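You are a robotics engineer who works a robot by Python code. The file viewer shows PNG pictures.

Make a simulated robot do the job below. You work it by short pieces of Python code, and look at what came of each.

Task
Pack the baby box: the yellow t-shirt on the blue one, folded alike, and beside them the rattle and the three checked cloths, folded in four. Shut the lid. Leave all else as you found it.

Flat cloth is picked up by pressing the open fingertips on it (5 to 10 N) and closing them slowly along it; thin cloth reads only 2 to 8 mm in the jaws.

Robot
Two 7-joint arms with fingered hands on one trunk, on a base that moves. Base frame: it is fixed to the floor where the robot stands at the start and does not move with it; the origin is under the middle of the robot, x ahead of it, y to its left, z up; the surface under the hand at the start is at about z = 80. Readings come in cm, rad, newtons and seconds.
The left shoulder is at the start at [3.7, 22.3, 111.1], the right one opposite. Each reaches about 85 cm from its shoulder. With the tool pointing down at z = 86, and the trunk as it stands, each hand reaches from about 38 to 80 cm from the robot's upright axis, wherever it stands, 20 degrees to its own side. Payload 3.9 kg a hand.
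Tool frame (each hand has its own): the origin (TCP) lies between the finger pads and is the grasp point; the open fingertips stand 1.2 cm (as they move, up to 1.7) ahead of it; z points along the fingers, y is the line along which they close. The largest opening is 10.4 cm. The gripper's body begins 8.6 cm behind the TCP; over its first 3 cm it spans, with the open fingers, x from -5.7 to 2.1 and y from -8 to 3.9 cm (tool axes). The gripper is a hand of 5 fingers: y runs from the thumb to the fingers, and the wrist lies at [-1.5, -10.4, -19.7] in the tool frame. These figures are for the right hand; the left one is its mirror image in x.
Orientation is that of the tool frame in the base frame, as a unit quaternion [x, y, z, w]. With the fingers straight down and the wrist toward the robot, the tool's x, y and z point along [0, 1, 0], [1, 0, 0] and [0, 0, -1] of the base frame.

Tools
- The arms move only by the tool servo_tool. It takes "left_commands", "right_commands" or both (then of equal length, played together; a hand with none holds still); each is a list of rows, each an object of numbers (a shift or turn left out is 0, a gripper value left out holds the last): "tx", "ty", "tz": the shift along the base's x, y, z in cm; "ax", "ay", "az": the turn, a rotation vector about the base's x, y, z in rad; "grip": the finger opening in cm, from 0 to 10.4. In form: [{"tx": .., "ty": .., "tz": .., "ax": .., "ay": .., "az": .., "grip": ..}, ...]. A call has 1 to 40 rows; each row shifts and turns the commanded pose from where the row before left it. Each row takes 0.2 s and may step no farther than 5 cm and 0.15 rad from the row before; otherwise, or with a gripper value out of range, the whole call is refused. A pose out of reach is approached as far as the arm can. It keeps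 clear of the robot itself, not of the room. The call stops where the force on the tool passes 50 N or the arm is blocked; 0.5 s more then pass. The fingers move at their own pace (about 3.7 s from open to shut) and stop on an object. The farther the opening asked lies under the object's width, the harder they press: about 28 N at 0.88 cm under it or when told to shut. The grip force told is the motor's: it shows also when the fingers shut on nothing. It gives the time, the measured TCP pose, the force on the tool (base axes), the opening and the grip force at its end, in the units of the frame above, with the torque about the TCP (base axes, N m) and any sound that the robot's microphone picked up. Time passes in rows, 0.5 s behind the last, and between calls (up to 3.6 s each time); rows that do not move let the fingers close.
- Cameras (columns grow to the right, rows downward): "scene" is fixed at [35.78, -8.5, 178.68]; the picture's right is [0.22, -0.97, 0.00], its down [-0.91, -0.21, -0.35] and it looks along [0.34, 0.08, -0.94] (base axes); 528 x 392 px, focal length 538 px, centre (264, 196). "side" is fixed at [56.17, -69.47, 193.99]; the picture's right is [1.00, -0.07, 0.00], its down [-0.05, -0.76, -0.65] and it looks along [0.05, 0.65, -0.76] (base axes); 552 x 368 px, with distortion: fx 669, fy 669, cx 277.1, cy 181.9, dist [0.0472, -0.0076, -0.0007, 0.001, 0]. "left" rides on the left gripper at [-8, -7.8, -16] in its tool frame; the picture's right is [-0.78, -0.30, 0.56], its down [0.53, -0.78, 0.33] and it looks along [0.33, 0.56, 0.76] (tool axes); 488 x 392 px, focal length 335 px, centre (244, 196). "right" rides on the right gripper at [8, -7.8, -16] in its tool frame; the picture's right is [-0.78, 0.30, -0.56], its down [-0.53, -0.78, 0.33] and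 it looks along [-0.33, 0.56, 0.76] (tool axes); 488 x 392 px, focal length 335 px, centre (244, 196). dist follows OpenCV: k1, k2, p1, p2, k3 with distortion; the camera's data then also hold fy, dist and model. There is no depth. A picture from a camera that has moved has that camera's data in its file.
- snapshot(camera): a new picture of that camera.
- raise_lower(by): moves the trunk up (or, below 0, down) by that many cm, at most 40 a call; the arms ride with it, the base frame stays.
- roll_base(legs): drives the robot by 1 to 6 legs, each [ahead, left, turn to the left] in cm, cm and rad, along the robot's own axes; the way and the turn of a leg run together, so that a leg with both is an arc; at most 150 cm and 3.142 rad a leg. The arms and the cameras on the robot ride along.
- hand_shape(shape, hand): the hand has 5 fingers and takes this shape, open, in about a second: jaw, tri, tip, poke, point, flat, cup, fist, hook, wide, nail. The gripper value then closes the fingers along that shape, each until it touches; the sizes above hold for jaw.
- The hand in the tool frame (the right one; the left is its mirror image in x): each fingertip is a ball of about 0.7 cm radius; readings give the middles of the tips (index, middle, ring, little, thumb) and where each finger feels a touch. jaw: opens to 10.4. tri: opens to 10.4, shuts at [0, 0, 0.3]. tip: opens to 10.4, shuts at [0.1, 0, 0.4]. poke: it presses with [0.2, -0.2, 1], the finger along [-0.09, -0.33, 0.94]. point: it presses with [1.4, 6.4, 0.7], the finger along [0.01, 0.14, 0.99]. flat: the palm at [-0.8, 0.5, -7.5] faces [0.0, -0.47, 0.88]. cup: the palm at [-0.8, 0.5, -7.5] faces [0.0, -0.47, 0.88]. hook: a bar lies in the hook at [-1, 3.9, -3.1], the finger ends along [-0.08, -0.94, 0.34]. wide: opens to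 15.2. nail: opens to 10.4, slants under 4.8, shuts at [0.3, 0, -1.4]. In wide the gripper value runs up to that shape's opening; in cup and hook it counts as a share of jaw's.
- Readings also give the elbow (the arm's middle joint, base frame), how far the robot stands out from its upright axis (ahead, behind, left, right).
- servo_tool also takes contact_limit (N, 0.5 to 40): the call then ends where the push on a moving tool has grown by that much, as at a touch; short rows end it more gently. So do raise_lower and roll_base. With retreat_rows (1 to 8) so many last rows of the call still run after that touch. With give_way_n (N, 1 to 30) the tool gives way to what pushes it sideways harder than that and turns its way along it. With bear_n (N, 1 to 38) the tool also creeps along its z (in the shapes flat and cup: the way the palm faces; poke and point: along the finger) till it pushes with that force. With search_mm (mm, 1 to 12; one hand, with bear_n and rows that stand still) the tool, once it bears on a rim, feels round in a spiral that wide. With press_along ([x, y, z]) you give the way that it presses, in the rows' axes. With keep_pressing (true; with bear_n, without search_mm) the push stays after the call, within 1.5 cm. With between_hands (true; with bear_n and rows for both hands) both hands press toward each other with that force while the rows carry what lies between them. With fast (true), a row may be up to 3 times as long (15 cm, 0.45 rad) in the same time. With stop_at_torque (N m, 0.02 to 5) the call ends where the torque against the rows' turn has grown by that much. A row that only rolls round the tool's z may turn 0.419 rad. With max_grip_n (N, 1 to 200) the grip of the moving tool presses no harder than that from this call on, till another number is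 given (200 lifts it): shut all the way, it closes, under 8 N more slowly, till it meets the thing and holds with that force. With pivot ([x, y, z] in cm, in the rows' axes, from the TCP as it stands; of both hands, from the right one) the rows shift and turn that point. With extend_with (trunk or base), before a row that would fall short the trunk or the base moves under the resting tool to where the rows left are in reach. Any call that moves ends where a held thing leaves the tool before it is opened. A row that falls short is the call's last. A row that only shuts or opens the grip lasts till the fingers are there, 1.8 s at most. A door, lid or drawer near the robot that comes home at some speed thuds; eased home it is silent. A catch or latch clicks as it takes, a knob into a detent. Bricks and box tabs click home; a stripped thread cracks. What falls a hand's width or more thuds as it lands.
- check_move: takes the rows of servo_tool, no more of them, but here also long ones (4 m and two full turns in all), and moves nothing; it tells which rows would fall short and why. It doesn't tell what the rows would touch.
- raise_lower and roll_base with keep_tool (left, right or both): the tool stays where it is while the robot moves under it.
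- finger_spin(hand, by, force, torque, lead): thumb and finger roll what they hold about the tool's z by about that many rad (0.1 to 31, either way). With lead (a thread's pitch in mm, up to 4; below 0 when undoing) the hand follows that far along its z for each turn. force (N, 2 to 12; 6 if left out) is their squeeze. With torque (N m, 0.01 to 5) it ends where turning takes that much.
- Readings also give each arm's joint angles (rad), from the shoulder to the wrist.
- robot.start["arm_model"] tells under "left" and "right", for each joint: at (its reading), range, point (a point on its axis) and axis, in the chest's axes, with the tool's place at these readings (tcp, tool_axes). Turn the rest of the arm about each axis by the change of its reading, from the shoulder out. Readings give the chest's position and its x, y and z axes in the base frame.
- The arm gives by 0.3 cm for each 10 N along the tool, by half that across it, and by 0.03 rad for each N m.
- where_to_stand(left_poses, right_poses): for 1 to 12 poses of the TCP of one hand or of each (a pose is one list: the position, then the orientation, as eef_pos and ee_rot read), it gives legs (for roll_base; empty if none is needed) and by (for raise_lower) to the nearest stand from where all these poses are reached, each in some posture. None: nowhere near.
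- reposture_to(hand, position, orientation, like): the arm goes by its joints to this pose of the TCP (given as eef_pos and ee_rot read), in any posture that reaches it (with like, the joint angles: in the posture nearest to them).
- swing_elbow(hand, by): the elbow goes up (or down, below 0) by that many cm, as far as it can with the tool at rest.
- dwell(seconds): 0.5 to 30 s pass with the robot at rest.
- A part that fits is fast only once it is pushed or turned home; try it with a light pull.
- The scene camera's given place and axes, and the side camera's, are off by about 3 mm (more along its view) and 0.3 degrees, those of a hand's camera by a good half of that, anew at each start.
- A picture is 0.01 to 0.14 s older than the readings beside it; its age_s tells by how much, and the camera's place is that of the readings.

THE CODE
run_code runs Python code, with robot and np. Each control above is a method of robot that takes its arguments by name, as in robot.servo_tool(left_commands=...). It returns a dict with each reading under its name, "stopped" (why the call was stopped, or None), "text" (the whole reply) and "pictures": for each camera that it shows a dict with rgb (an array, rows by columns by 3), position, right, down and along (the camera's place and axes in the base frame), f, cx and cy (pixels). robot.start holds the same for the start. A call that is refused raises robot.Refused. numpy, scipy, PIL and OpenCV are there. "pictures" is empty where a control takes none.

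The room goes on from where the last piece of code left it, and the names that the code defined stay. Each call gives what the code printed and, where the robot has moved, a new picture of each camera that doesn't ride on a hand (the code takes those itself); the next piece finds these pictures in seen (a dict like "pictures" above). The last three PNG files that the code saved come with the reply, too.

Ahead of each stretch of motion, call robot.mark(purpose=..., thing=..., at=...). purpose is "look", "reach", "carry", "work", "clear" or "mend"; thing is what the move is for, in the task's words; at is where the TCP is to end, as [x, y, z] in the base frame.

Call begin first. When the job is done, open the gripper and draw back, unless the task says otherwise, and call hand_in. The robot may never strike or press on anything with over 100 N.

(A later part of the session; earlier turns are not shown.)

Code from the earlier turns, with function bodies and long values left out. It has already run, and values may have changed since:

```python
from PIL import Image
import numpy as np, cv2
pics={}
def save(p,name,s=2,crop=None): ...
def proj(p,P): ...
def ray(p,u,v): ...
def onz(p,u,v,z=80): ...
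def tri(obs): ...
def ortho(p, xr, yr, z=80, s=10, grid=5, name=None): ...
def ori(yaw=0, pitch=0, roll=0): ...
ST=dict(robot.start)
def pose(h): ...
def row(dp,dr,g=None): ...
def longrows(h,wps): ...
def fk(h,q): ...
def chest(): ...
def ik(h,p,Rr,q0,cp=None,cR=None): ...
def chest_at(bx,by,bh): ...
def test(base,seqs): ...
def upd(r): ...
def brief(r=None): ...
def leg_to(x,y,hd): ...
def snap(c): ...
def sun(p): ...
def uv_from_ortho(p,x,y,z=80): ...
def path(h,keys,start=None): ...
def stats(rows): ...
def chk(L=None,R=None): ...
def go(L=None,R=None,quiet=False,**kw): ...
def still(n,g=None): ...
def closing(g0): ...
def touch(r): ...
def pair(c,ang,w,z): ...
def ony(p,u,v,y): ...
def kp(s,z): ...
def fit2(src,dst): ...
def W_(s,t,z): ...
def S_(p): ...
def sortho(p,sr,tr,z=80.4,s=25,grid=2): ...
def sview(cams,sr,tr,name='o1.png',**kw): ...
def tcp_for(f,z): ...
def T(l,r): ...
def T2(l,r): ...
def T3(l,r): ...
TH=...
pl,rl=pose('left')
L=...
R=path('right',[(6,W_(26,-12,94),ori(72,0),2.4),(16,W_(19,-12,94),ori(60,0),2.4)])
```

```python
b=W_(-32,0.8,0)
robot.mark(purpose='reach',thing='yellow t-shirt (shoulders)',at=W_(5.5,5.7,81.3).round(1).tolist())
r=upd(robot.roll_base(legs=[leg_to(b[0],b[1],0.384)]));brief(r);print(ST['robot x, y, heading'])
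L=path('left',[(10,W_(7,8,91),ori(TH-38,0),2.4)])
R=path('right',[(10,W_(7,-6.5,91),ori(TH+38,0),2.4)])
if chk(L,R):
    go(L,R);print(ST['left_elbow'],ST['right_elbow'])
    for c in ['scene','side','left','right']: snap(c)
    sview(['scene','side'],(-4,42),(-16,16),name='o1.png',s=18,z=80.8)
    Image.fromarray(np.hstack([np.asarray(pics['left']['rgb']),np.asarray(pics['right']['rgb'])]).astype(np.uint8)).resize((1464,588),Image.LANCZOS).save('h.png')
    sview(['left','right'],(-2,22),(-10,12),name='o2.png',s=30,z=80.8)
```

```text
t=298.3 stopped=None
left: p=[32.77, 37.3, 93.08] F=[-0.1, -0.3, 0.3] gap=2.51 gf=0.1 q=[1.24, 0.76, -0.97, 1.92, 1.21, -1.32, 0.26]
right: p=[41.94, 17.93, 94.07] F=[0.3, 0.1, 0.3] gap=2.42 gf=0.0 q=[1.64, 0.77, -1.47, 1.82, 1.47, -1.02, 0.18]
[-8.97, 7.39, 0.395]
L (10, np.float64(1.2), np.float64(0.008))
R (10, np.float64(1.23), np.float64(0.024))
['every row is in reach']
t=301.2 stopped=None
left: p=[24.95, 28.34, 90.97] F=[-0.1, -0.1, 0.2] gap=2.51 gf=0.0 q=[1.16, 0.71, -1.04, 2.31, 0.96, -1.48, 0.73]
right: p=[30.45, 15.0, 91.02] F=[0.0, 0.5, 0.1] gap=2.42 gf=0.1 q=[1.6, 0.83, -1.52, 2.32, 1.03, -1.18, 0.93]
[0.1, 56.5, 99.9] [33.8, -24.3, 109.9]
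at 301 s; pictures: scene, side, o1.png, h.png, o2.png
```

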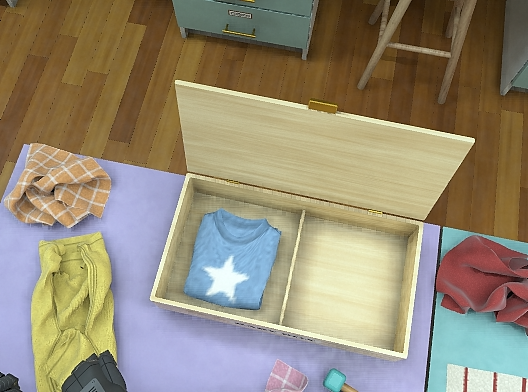

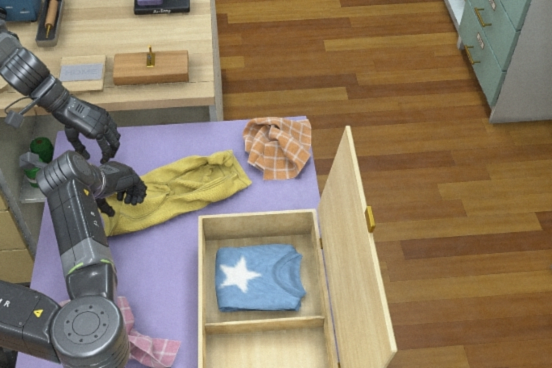

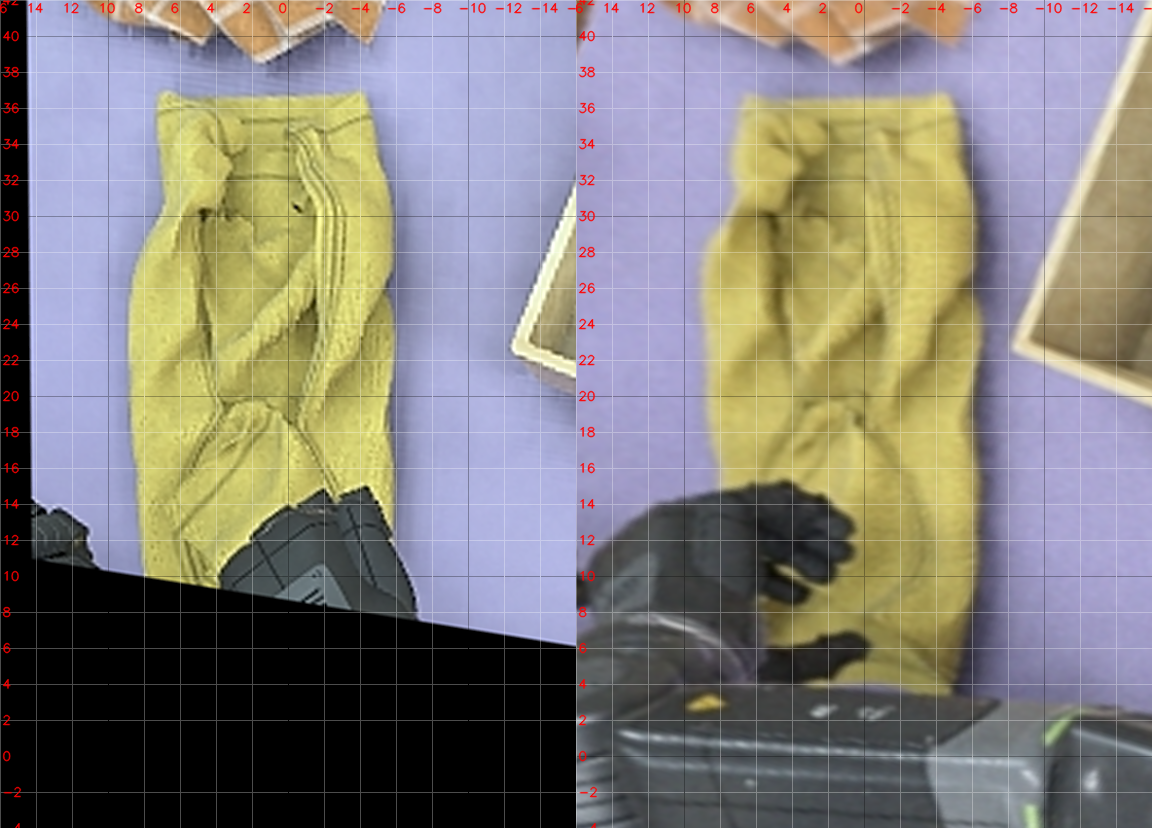

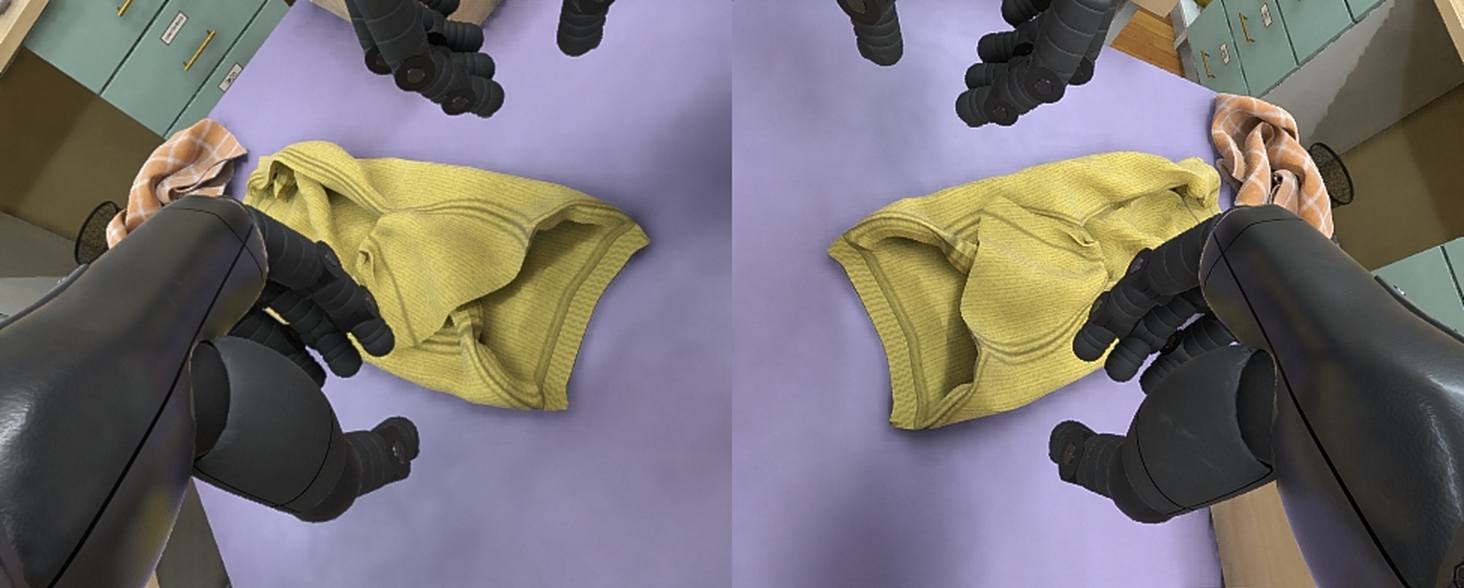

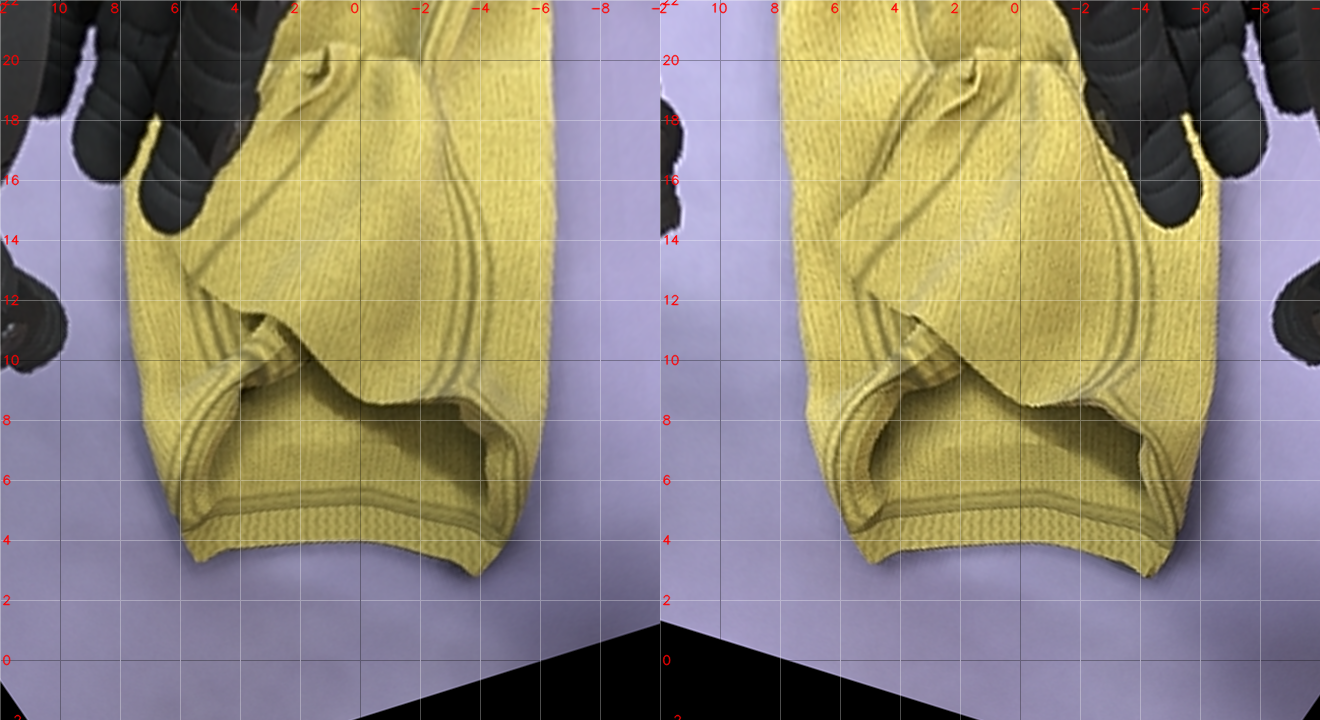

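```python
gl=W_(5.5,5.1,82.0);gr=W_(5.2,-4.3,82.0)
L=path('left',[(4,W_(5.7,5.6,85),ori(TH-40,0),2.4),(7,gl,ori(TH-40,0),2.4)])
R=path('right',[(4,W_(5.4,-4.8,85),ori(TH+40,0),2.4),(7,gr,ori(TH+40,0),2.4)])
if chk(L,R):
    robot.mark(purpose='reach',thing='yellow t-shirt (shoulders)',at=gl.round(1).tolist())
    go(L,R,contact_limit=10);print(ST['left_elbow'],ST['right_elbow'])
    robot.mark(purpose='work',thing='yellow t-shirt (pinch shoulders)',at=gl.round(1).tolist())
    go(still(4),still(4),bear_n=6)
    go(closing(2.4),closing(2.4),bear_n=6,max_grip_n=15)
    for c in ['left','right']: snap(c)
    Image.fromarray(np.hstack([np.asarray(pics['left']['rgb']),np.asarray(pics['right']['rgb'])]).astype(np.uint8)).resize((1464,588),Image.LANCZOS).save('h.png')
```

```text
L (7, np.float64(1.94), np.float64(0.008))
R (7, np.float64(1.89), np.float64(0.008))
['every row is in reach']
t=305.6 stopped=None
left: p=[24.66, 25.05, 82.01] F=[-0.2, -0.4, 0.1] gap=2.51 gf=0.3 q=[0.99, 0.66, -1.21, 2.27, 0.68, -1.34, 0.74]
right: p=[27.86, 16.33, 81.95] F=[-0.1, 0.6, 0.4] gap=2.42 gf=0.1 q=[1.39, 0.75, -1.65, 2.3, 0.7, -1.12, 1.02]
[-0.9, 54.5, 95.1] [33.7, -22.3, 104.4]
t=306.9 stopped=None
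left: p=[24.75, 25.05, 81.43] F=[0.7, -0.3, 5.1] gap=2.55 gf=0.1 q=[0.97, 0.66, -1.22, 2.26, 0.65, -1.32, 0.74]
right: p=[27.89, 16.36, 81.37] F=[0.3, 1.4, 6.6] gap=2.49 gf=0.1 q=[1.37, 0.75, -1.66, 2.29, 0.67, -1.11, 1.02]
t=309.2 stopped=None
left: p=[24.7, 25.01, 81.31] F=[1.7, -1.5, 6.4] gap=0.88 gf=14.8 q=[0.97, 0.66, -1.22, 2.26, 0.65, -1.32, 0.74]
right: p=[27.88, 16.44, 81.26] F=[0.6, 3.0, 5.2] gap=0.92 gf=15.3 q=[1.37, 0.75, -1.66, 2.29, 0.68, -1.11, 1.02]
at 310 s; pictures: scene, side, h.png
```

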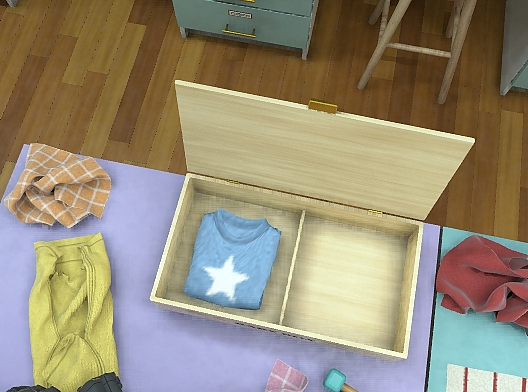

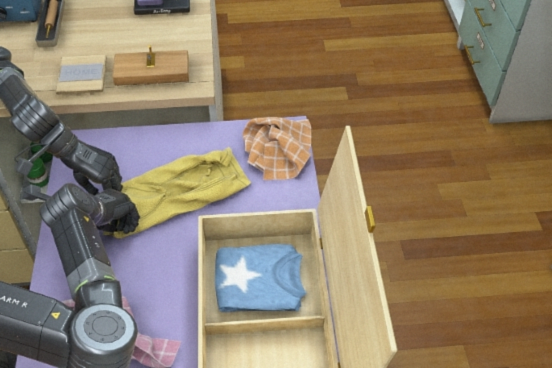

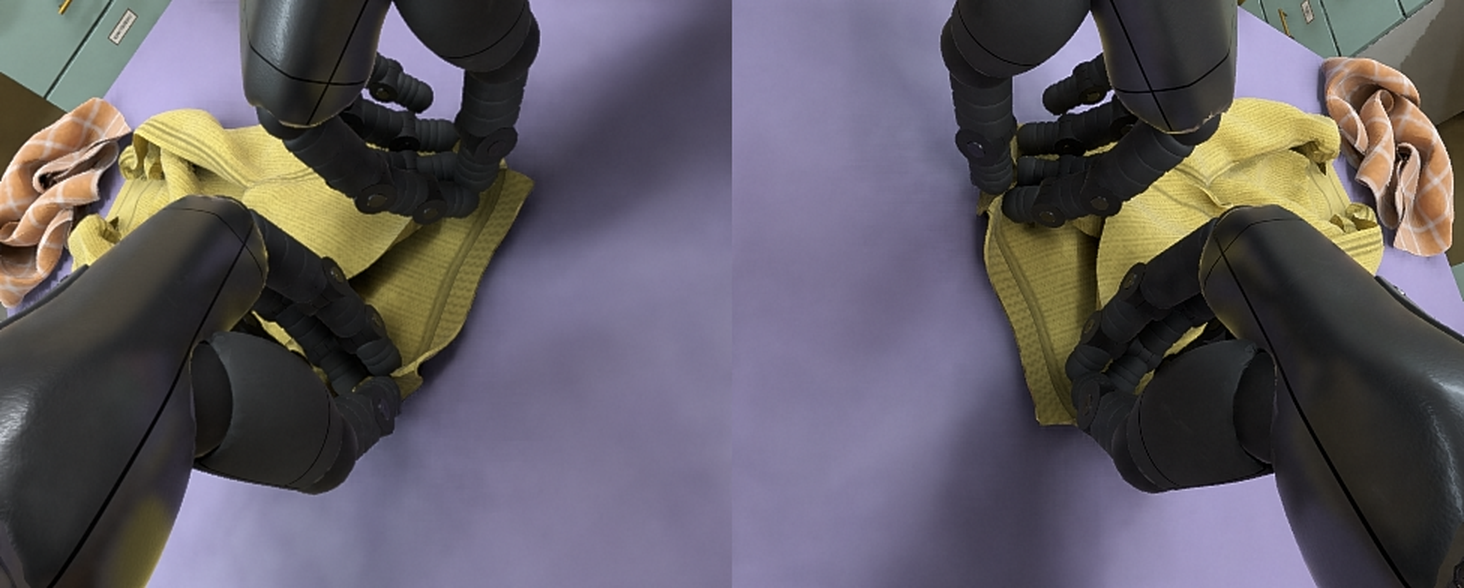

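```python
ks=[(3,6.2,84.5,0),(7,10.5,90,0),(11,18,93,0),(15,25.5,91.5,-4)]
def two(ks,tl,tr_,yaw=40,g=0):
    L=path('left',[(i,W_(s,tl(s),z),ori(TH-yaw,p),g) for i,s,z,p in ks])
    R=path('right',[(i,W_(s,tr_(s),z),ori(TH+yaw,p),g) for i,s,z,p in ks])
    return L,R
L,R=two(ks,lambda s:5.2+0.7*min(1,(s-5)/12),lambda s:-4.3+0.1*min(1,(s-5)/12))
if chk(L,R):
    robot.mark(purpose='work',thing='yellow t-shirt (fold in half)',at=W_(33.5,5.9,83.8).round(1).tolist())
    go(L,R)
    for c in ['scene','side','left','right']: snap(c)
    sview(['scene','side'],(8,42),(-16,16),name='o1.png',s=18,z=80.8)
    Image.fromarray(np.hstack([np.asarray(pics['left']['rgb']),np.asarray(pics['right']['rgb'])]).astype(np.uint8)).resize((1464,588),Image.LANCZOS).save('h.png')
    sview(['left','right'],(12,42),(-12,14),name='o2.png',s=25,z=80.8)
```

```text
L (15, np.float64(2.16), np.float64(0.017))
R (15, np.float64(2.16), np.float64(0.017))
['every row is in reach']
t=318.1 stopped=None
left: p=[43.0, 33.42, 91.21] F=[-0.3, -0.7, 0.3] gap=0.2 gf=14.8 q=[1.35, 0.41, -1.07, 1.48, 1.11, -1.34, 0.23]
right: p=[46.7, 23.85, 91.15] F=[-0.3, 0.4, 0.1] gap=0.55 gf=14.1 q=[1.62, 0.52, -1.5, 1.52, 1.34, -1.07, 0.35]
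at 318 s; pictures: scene, side, o1.png, h.png, o2.png
```

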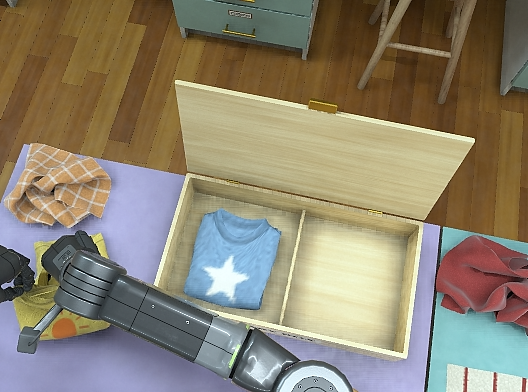

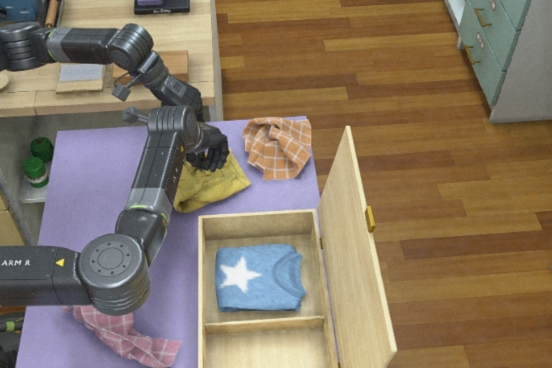

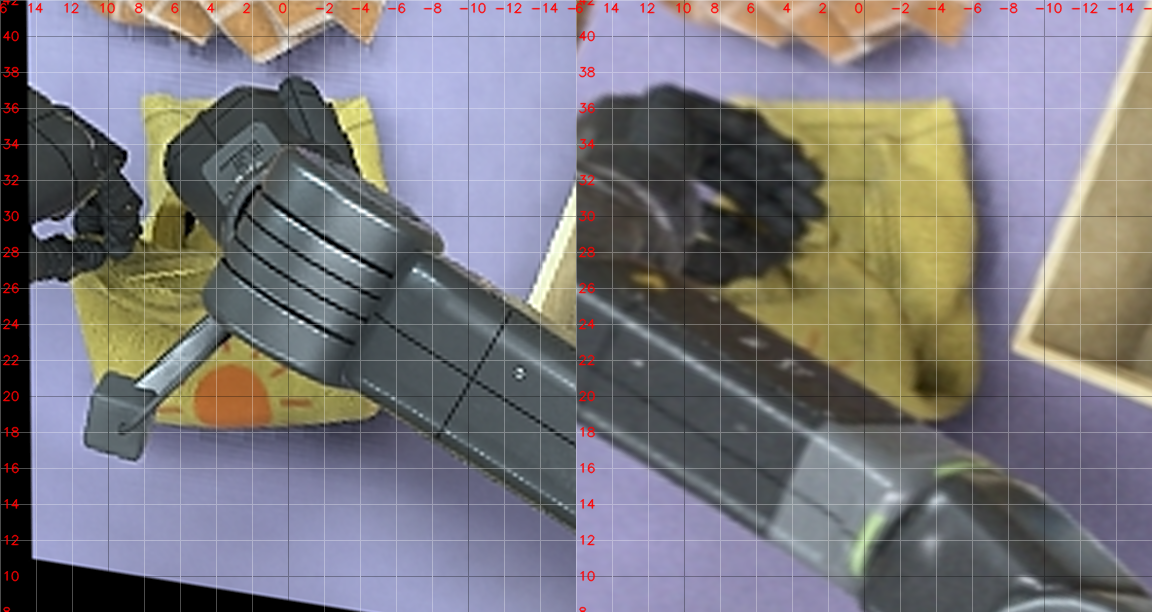

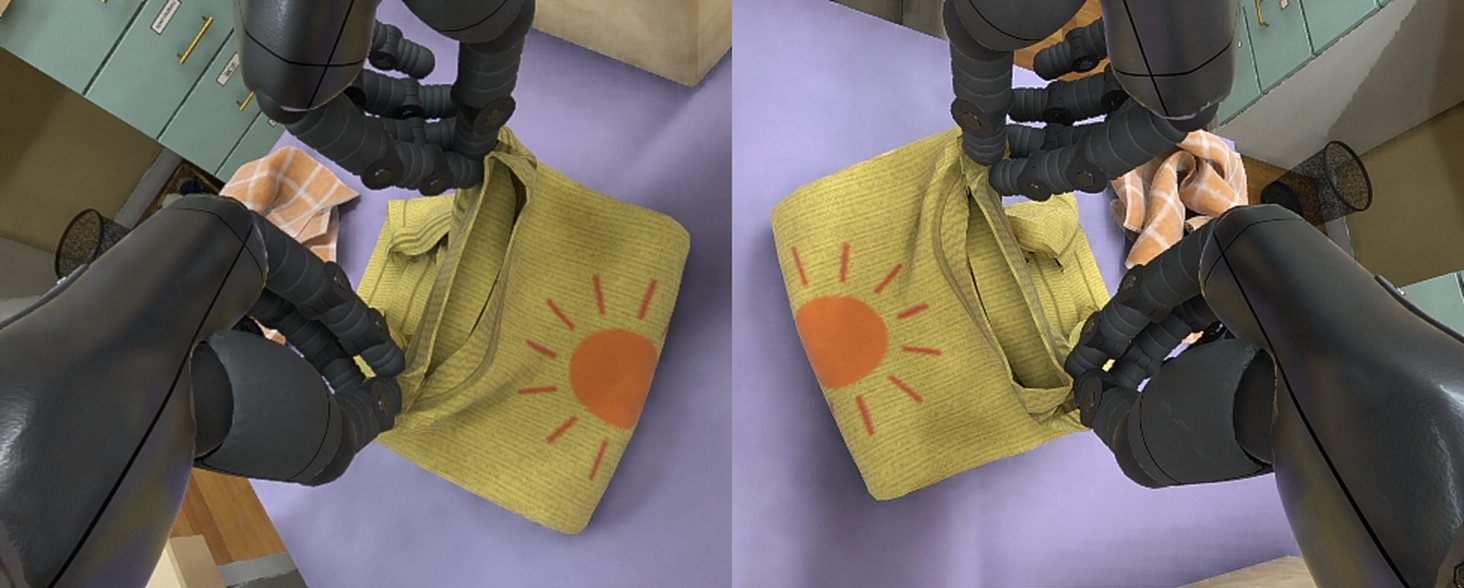

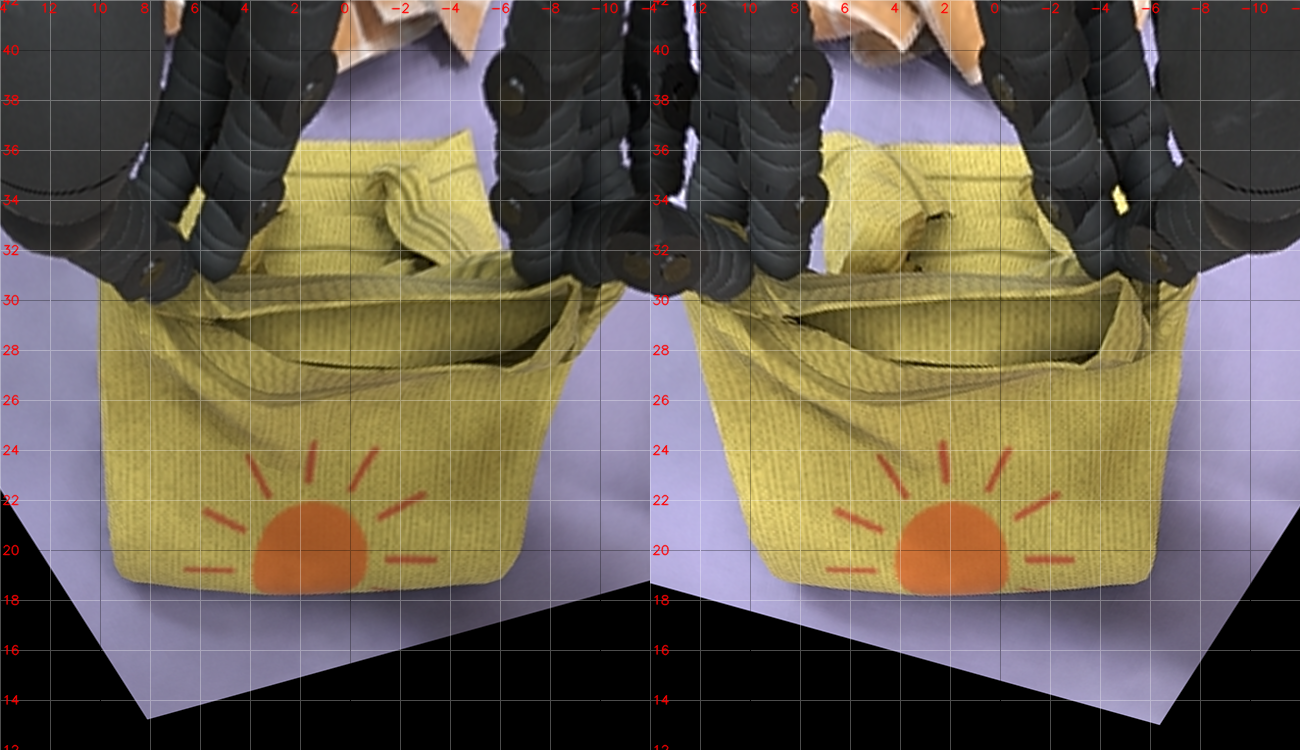

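```python
ks=[(4,31,87.8,-8),(7,34,84.8,-10),(9,34.8,83.5,-10)]
L,R=two(ks,lambda s:6.3,lambda s:-3.7)
if chk(L,R):
    robot.mark(purpose='work',thing='yellow t-shirt (fold in half)',at=W_(34.8,6.3,83.5).round(1).tolist())
    go(L,R,contact_limit=8)
    for c in ['scene','side','left','right']: snap(c)
    sview(['scene','side'],(12,44),(-16,16),name='o1.png',s=18,z=81.5)
    Image.fromarray(np.hstack([np.asarray(pics['left']['rgb']),np.asarray(pics['right']['rgb'])]).astype(np.uint8)).resize((1464,588),Image.LANCZOS).save('h.png')
    sview(['left','right'],(16,42),(-12,14),name='o2.png',s=25,z=81.8)
```

```text
L (9, np.float64(1.7), np.float64(0.016))
R (9, np.float64(1.75), np.float64(0.017))
['every row is in reach']
t=323.9 stopped=None
left: p=[51.41, 37.22, 83.5] F=[-0.1, -0.4, 0.5] gap=0.2 gf=14.6 q=[1.39, 0.12, -1.09, 0.74, 1.13, -1.19, -0.18]
right: p=[55.15, 27.9, 83.51] F=[0.4, 0.7, 0.1] gap=0.48 gf=14.9 q=[1.52, 0.16, -1.46, 0.74, 1.47, -1.06, -0.13]
at 325 s; pictures: scene, side, o1.png, h.png, o2.png
```

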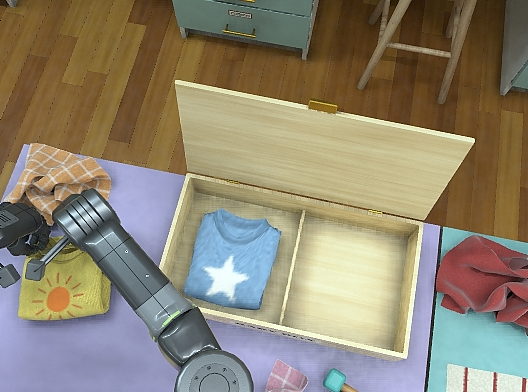

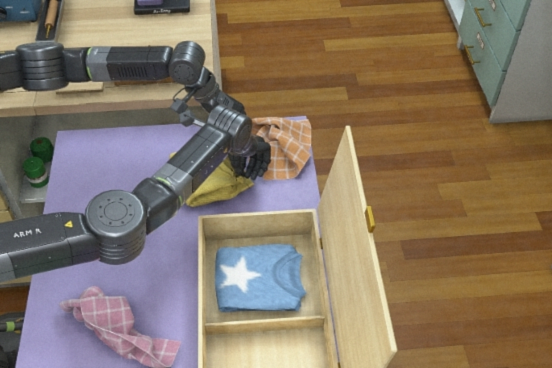

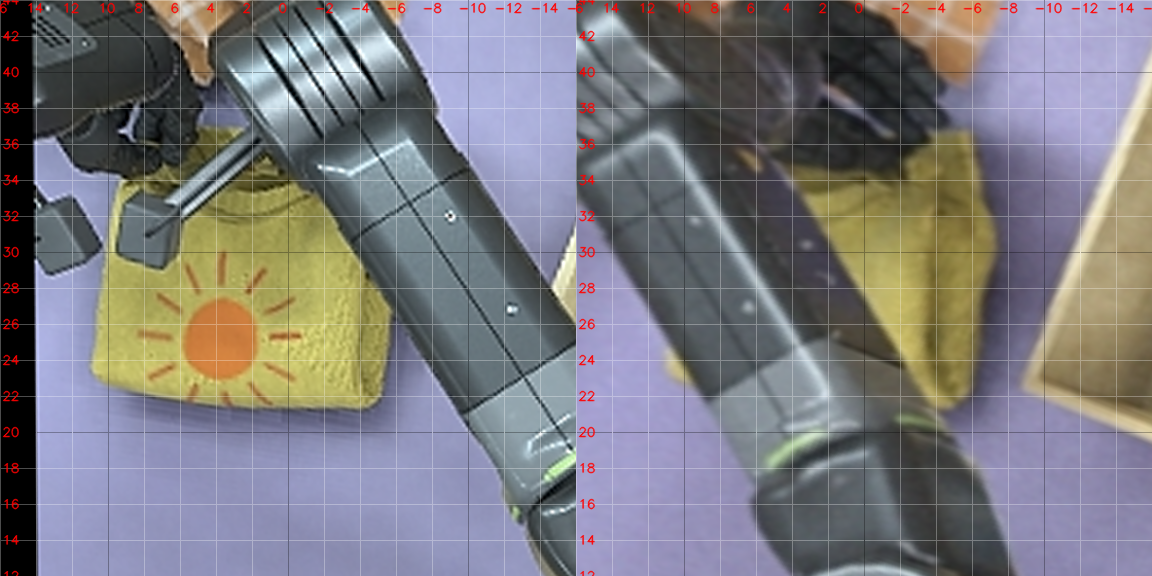

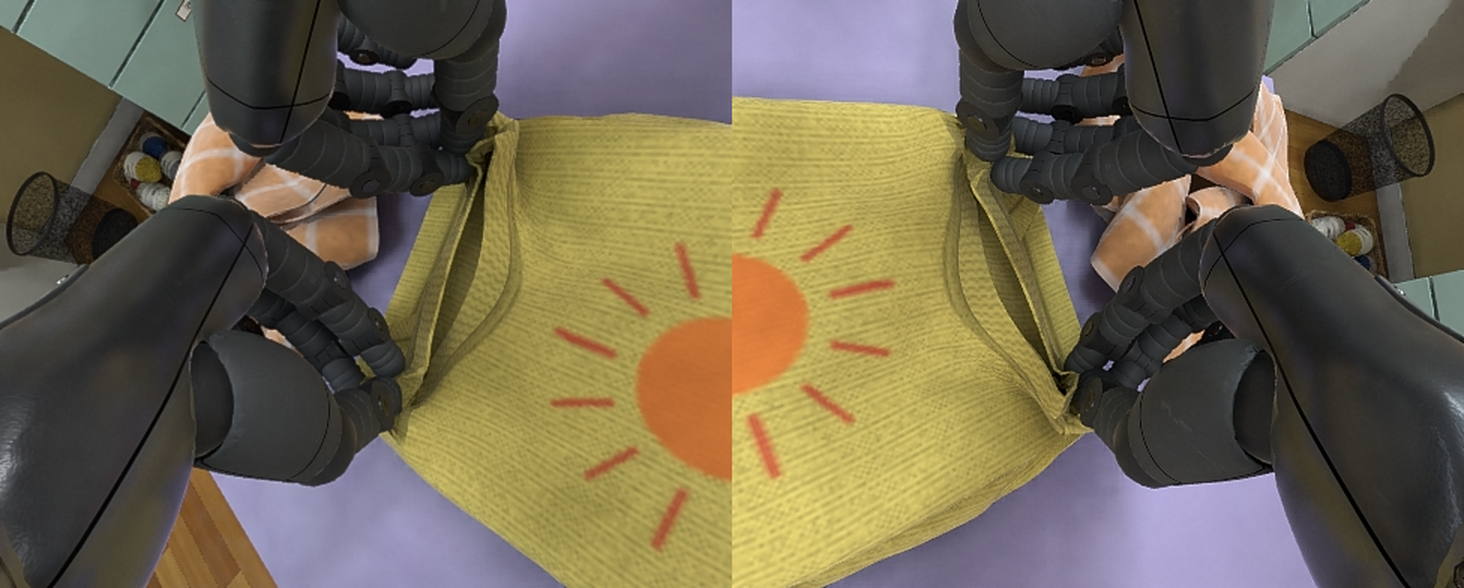

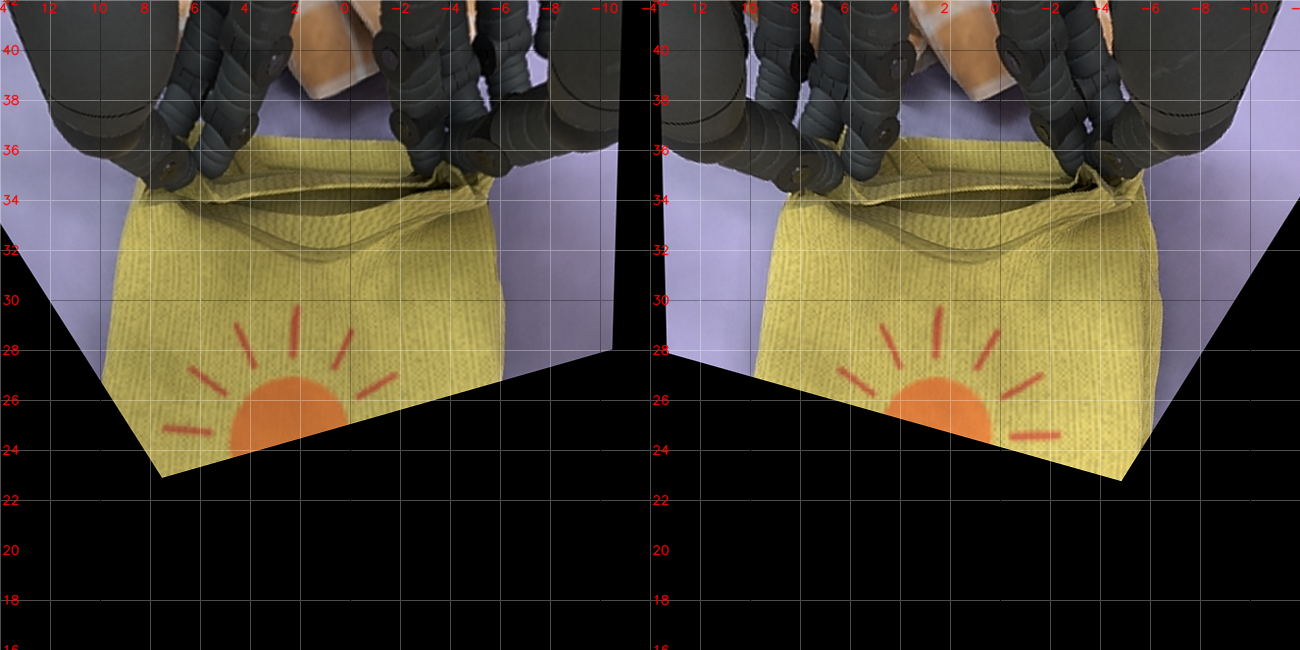

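```python
L=path('left',[(3,W_(34.8,6.3,83.3),ori(TH-40,-8),2.4),(7,W_(37.8,6.1,83.0),ori(TH-40,0),2.4),(9,W_(38.6,6.3,84.2),ori(TH-40,0),2.4),(12,W_(37.5,7.5,89),ori(TH-36,0),2.4),(18,W_(27,8,92),ori(TH-10,0),2.4)])
R=path('right',[(3,W_(34.8,-3.7,83.3),ori(TH+40,-8),2.4),(7,W_(37.8,-3.6,83.0),ori(TH+40,0),2.4),(9,W_(38.6,-3.8,84.2),ori(TH+40,0),2.4),(12,W_(37.5,-5,90),ori(TH+38,0),2.4),(18,W_(24,-19,98),ori(TH+20,0),2.4)])
if chk(L,R):
    robot.mark(purpose='clear',thing='yellow t-shirt',at=W_(27,8,92).round(1).tolist())
    go(L,R)
    for c in ['scene','side','left','right']: snap(c)
    sview(['scene','side'],(12,44),(-16,16),name='o1.png',s=18,z=82.5)
    Image.fromarray(np.hstack([np.asarray(pics['left']['rgb']),np.asarray(pics['right']['rgb'])]).astype(np.uint8)).resize((1464,588),Image.LANCZOS).save('h.png')
    sview(['left','right'],(16,42),(-12,14),name='o2.png',s=25,z=82.5)
```

```text
L (18, np.float64(2.55), np.float64(0.076))
R (18, np.float64(4.93), np.float64(0.052))
['every row is in reach']
t=329.4 stopped=None
left: p=[43.43, 35.75, 92.04] F=[-0.2, -0.4, 0.1] gap=2.44 gf=0.0 q=[1.36, 0.44, -1.13, 1.6, 0.81, -1.45, 0.83]
right: p=[50.91, 9.57, 98.04] F=[-0.1, 0.6, 0.1] gap=2.33 gf=0.0 q=[1.75, 0.9, -1.48, 1.76, 1.31, -1.16, 0.58]
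at 329 s; pictures: scene, side, o1.png, h.png, o2.png
```

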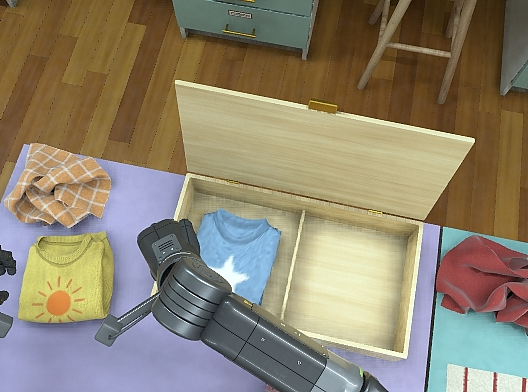

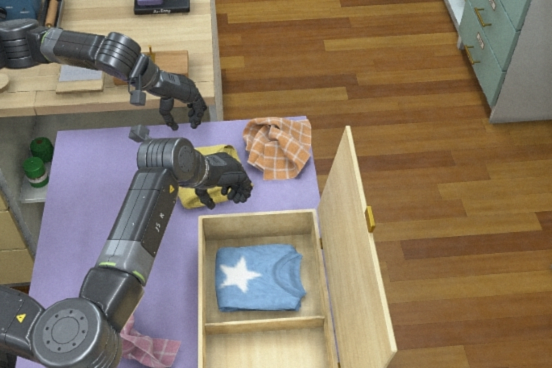

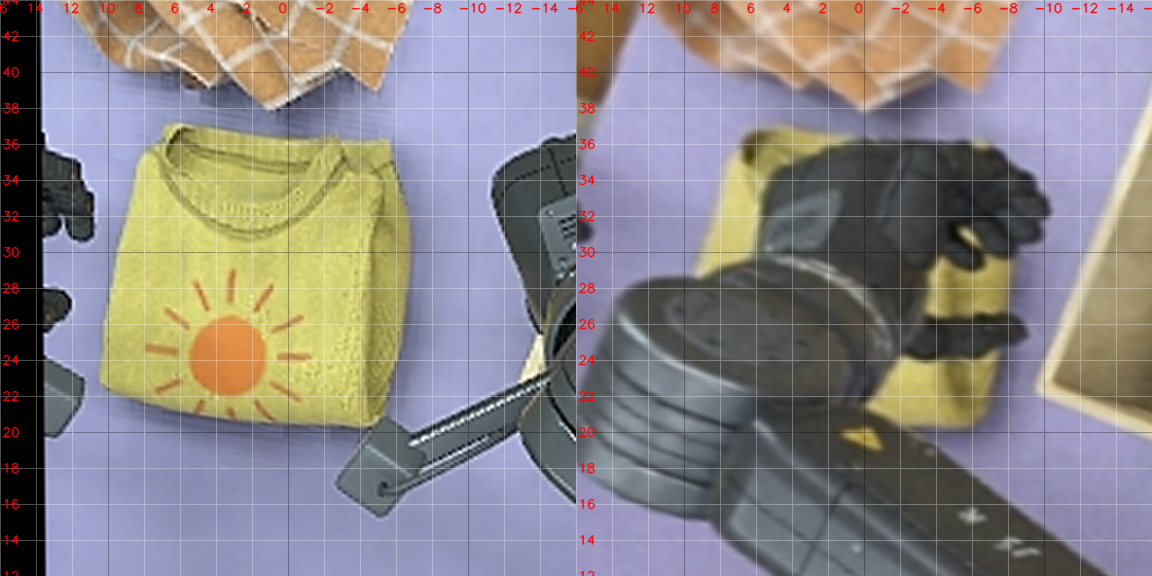

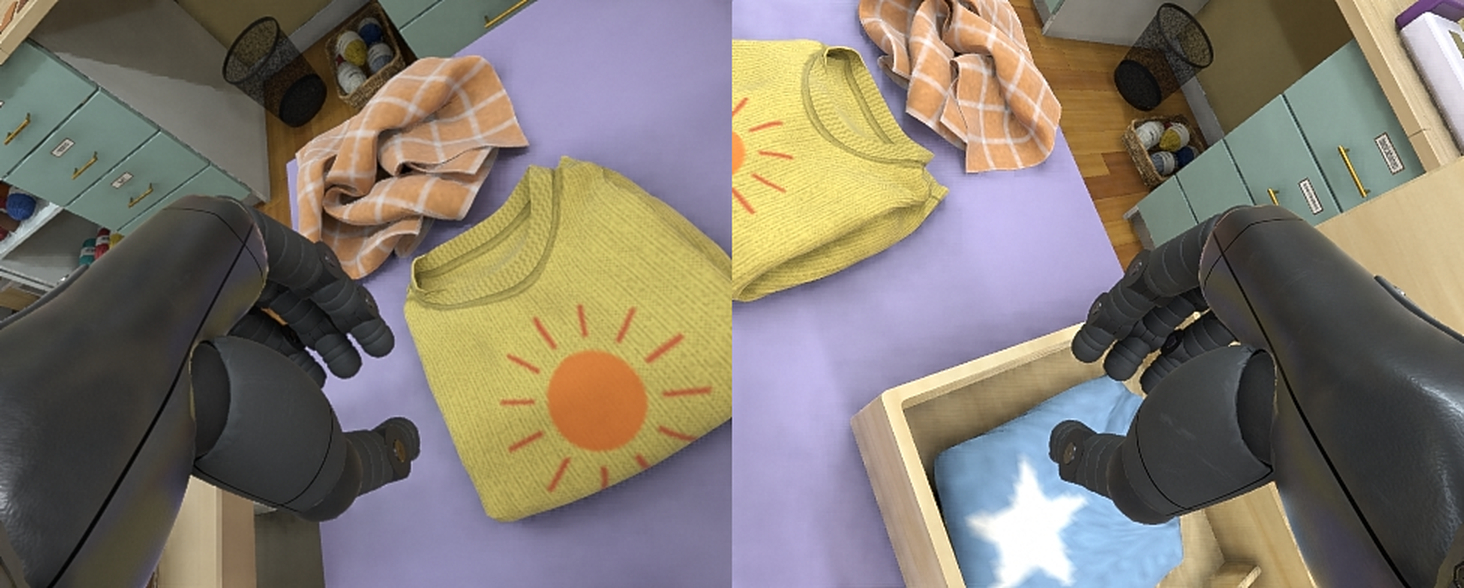

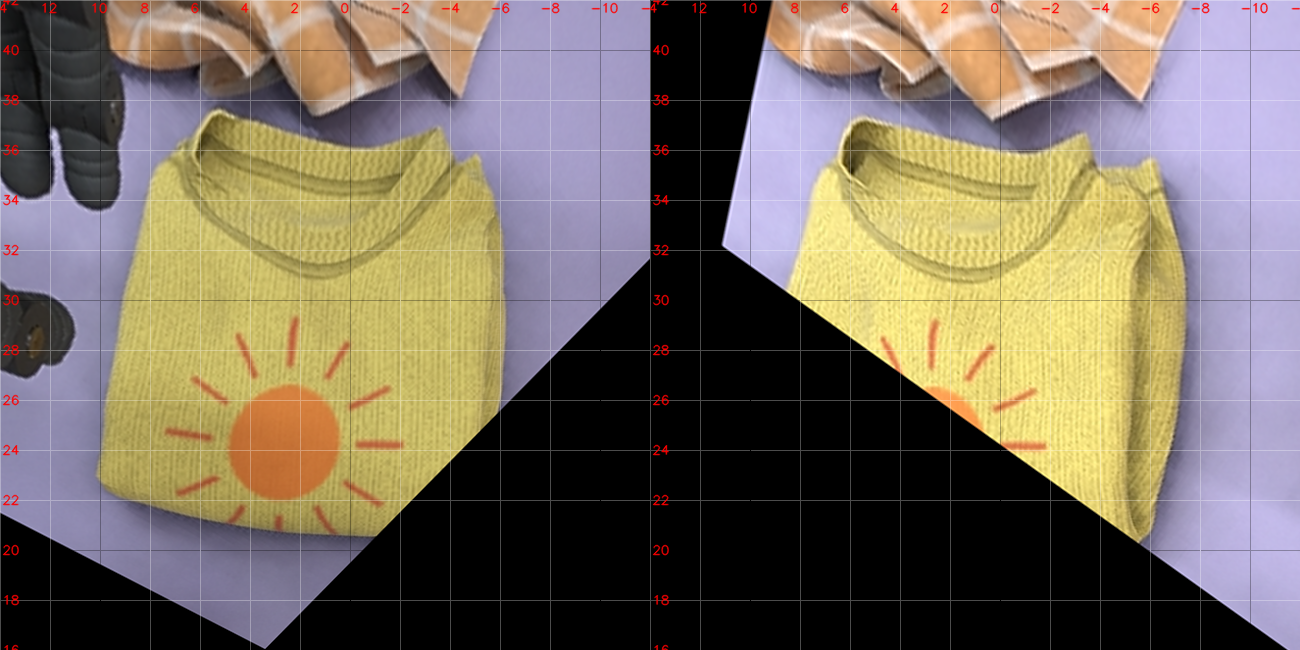

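```python
X,e=tri([(pics['left'],597/1.5,400/1.5),(pics['scene'],58.5,300)]);print('sun',X.round(1),S_(X).round(1),e)
A=TH-6.5
GL=W_(31.5,6.8,83.0);GR=W_(30.3,-4.3,83.0)
for h,p,y in [('left',GL,A-76),('right',GR,A+76)]:
    q,e,er,J=ik(h,p-[0,0,1.5],ori(y,12),np.array(ST[h+'_joint angles']));print(h,round(e,2),q.round(2),J[3].round(0),J[5].round(0))
L=path('left',[(7,GL+[0,1,5.5],ori(A-68,10),3.8),(12,GL,ori(A-76,12),3.8)])
R=path('right',[(7,GR+[0,-1.5,8],ori(A+70,10),3.8),(12,GR,ori(A+76,12),3.8)])
chk(L,R)
b=(-3,0,0.05);cp,cR=chest_at(*b)
for h,p,y in [('left',[59.5,8,84.5],-76),('right',[59.5,-3.2,84.5],76),('left',[52,8,100],-76),('right',[52,-3.2,100],76)]:
    q,e,er,J=ik(h,p,ori(y,0),np.array(ST[h+'_joint angles']),cp,cR);print(h,round(e,2),q.round(2),J[3].round(0),J[5].round(0))
ortho(pics['side'],(42,76),(-12,18),z=82.2,s=25,grid=2,name='o1.png');
```

```text
sun [42.7 29.6 84.8] [23.9  2.5] [array([-3.8, -3.7]), array([0.3, 1.8])]
left 0.01 [ 1.21  0.15 -0.65  0.65  1.45 -1.34 -1.28] [13. 44. 98.] [42. 50. 99.]
right 0.0 [ 1.25  0.42 -1.17  1.06  1.74 -0.92 -0.85] [ 34. -12. 100.] [53. 11. 99.]
L (12, np.float64(1.37), np.float64(0.162))
R (12, np.float64(3.13), np.float64(0.111))
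['every row is in reach']
left 0.0 [ 1.29  0.18 -0.84  0.82  1.36 -1.36 -0.95] [ 30.  28. 100.] [ 58.  18. 104.]
right 0.0 [ 1.41  0.35 -1.26  0.97  1.69 -1.13 -0.79] [ 33. -30. 104.] [ 58. -14. 104.]
left 0.0 [ 1.4   0.35 -0.8   1.32  1.47 -1.59 -0.53] [ 30.  34. 104.] [ 51.  18. 120.]
right 0.0 [ 1.64  0.53 -1.26  1.41  1.75 -1.27 -0.41] [ 32. -36. 111.] [ 51. -14. 120.]
at 329 s; pictures: scene, side, o1.png
```

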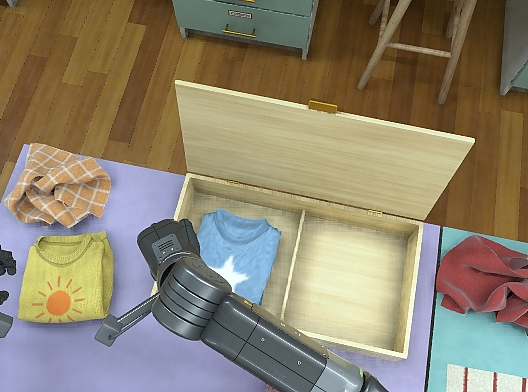

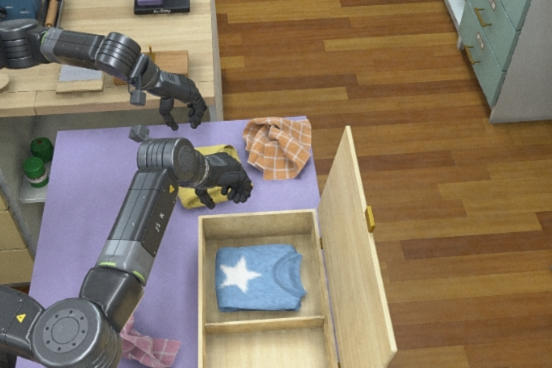

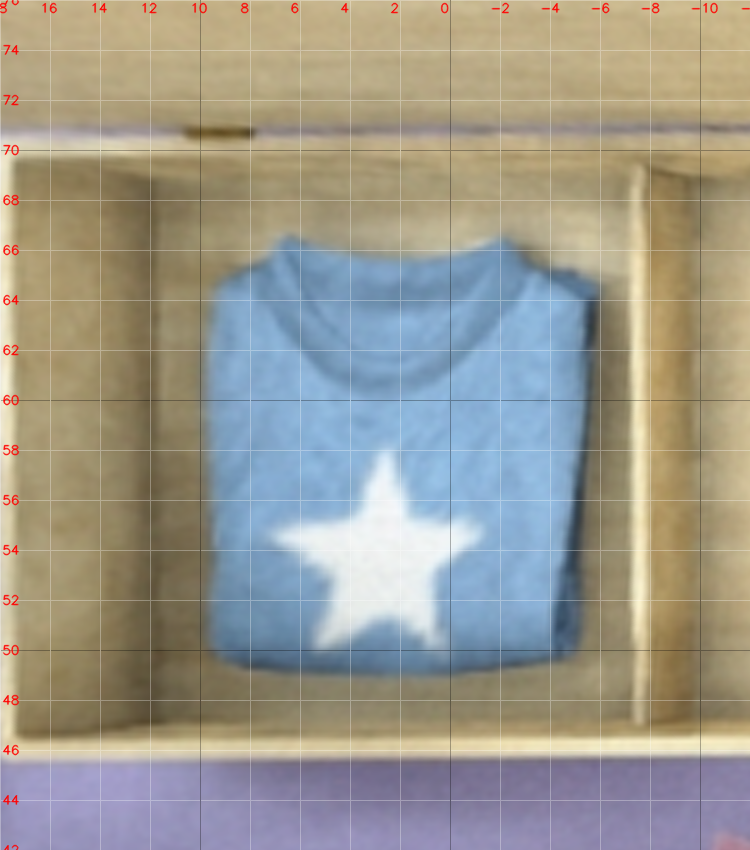

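```python
GL=W_(31.5,6.9,84.0);GR=W_(30.3,-4.4,84.0)
L=path('left',[(8,GL+[0,1,5],ori(A-68,10),3.8),(12,GL,ori(A-76,12),3.8)])
R=path('right',[(8,GR+[0,-1.5,7],ori(A+70,10),3.8),(12,GR,ori(A+76,12),3.8)])
if chk(L,R):
    robot.mark(purpose='reach',thing='yellow t-shirt',at=GL.round(1).tolist())
    go(L,R)
    for c in ['scene','side','left','right']: snap(c)
    sview(['scene','side'],(12,44),(-16,16),name='o1.png',s=18,z=82.5)
    Image.fromarray(np.hstack([np.asarray(pics['left']['rgb']),np.asarray(pics['right']['rgb'])]).astype(np.uint8)).resize((1464,588),Image.LANCZOS).save('h.png')
    sview(['left','right'],(16,42),(-12,14),name='o2.png',s=25,z=82.5)
```

```text
L (12, np.float64(1.58), np.float64(0.142))
R (12, np.float64(2.71), np.float64(0.097))
['every row is in reach']
t=332.3 stopped=None
left: p=[48.15, 36.48, 84.0] F=[0.0, -0.4, 0.1] gap=3.78 gf=0.1 q=[1.28, 0.23, -0.88, 0.73, 1.66, -1.28, -1.2]
right: p=[51.2, 25.65, 84.05] F=[0.0, 0.3, 0.4] gap=3.72 gf=0.1 q=[1.34, 0.46, -1.29, 1.11, 1.83, -0.89, -0.81]
at 332 s; pictures: scene, side, o1.png, h.png, o2.png
```

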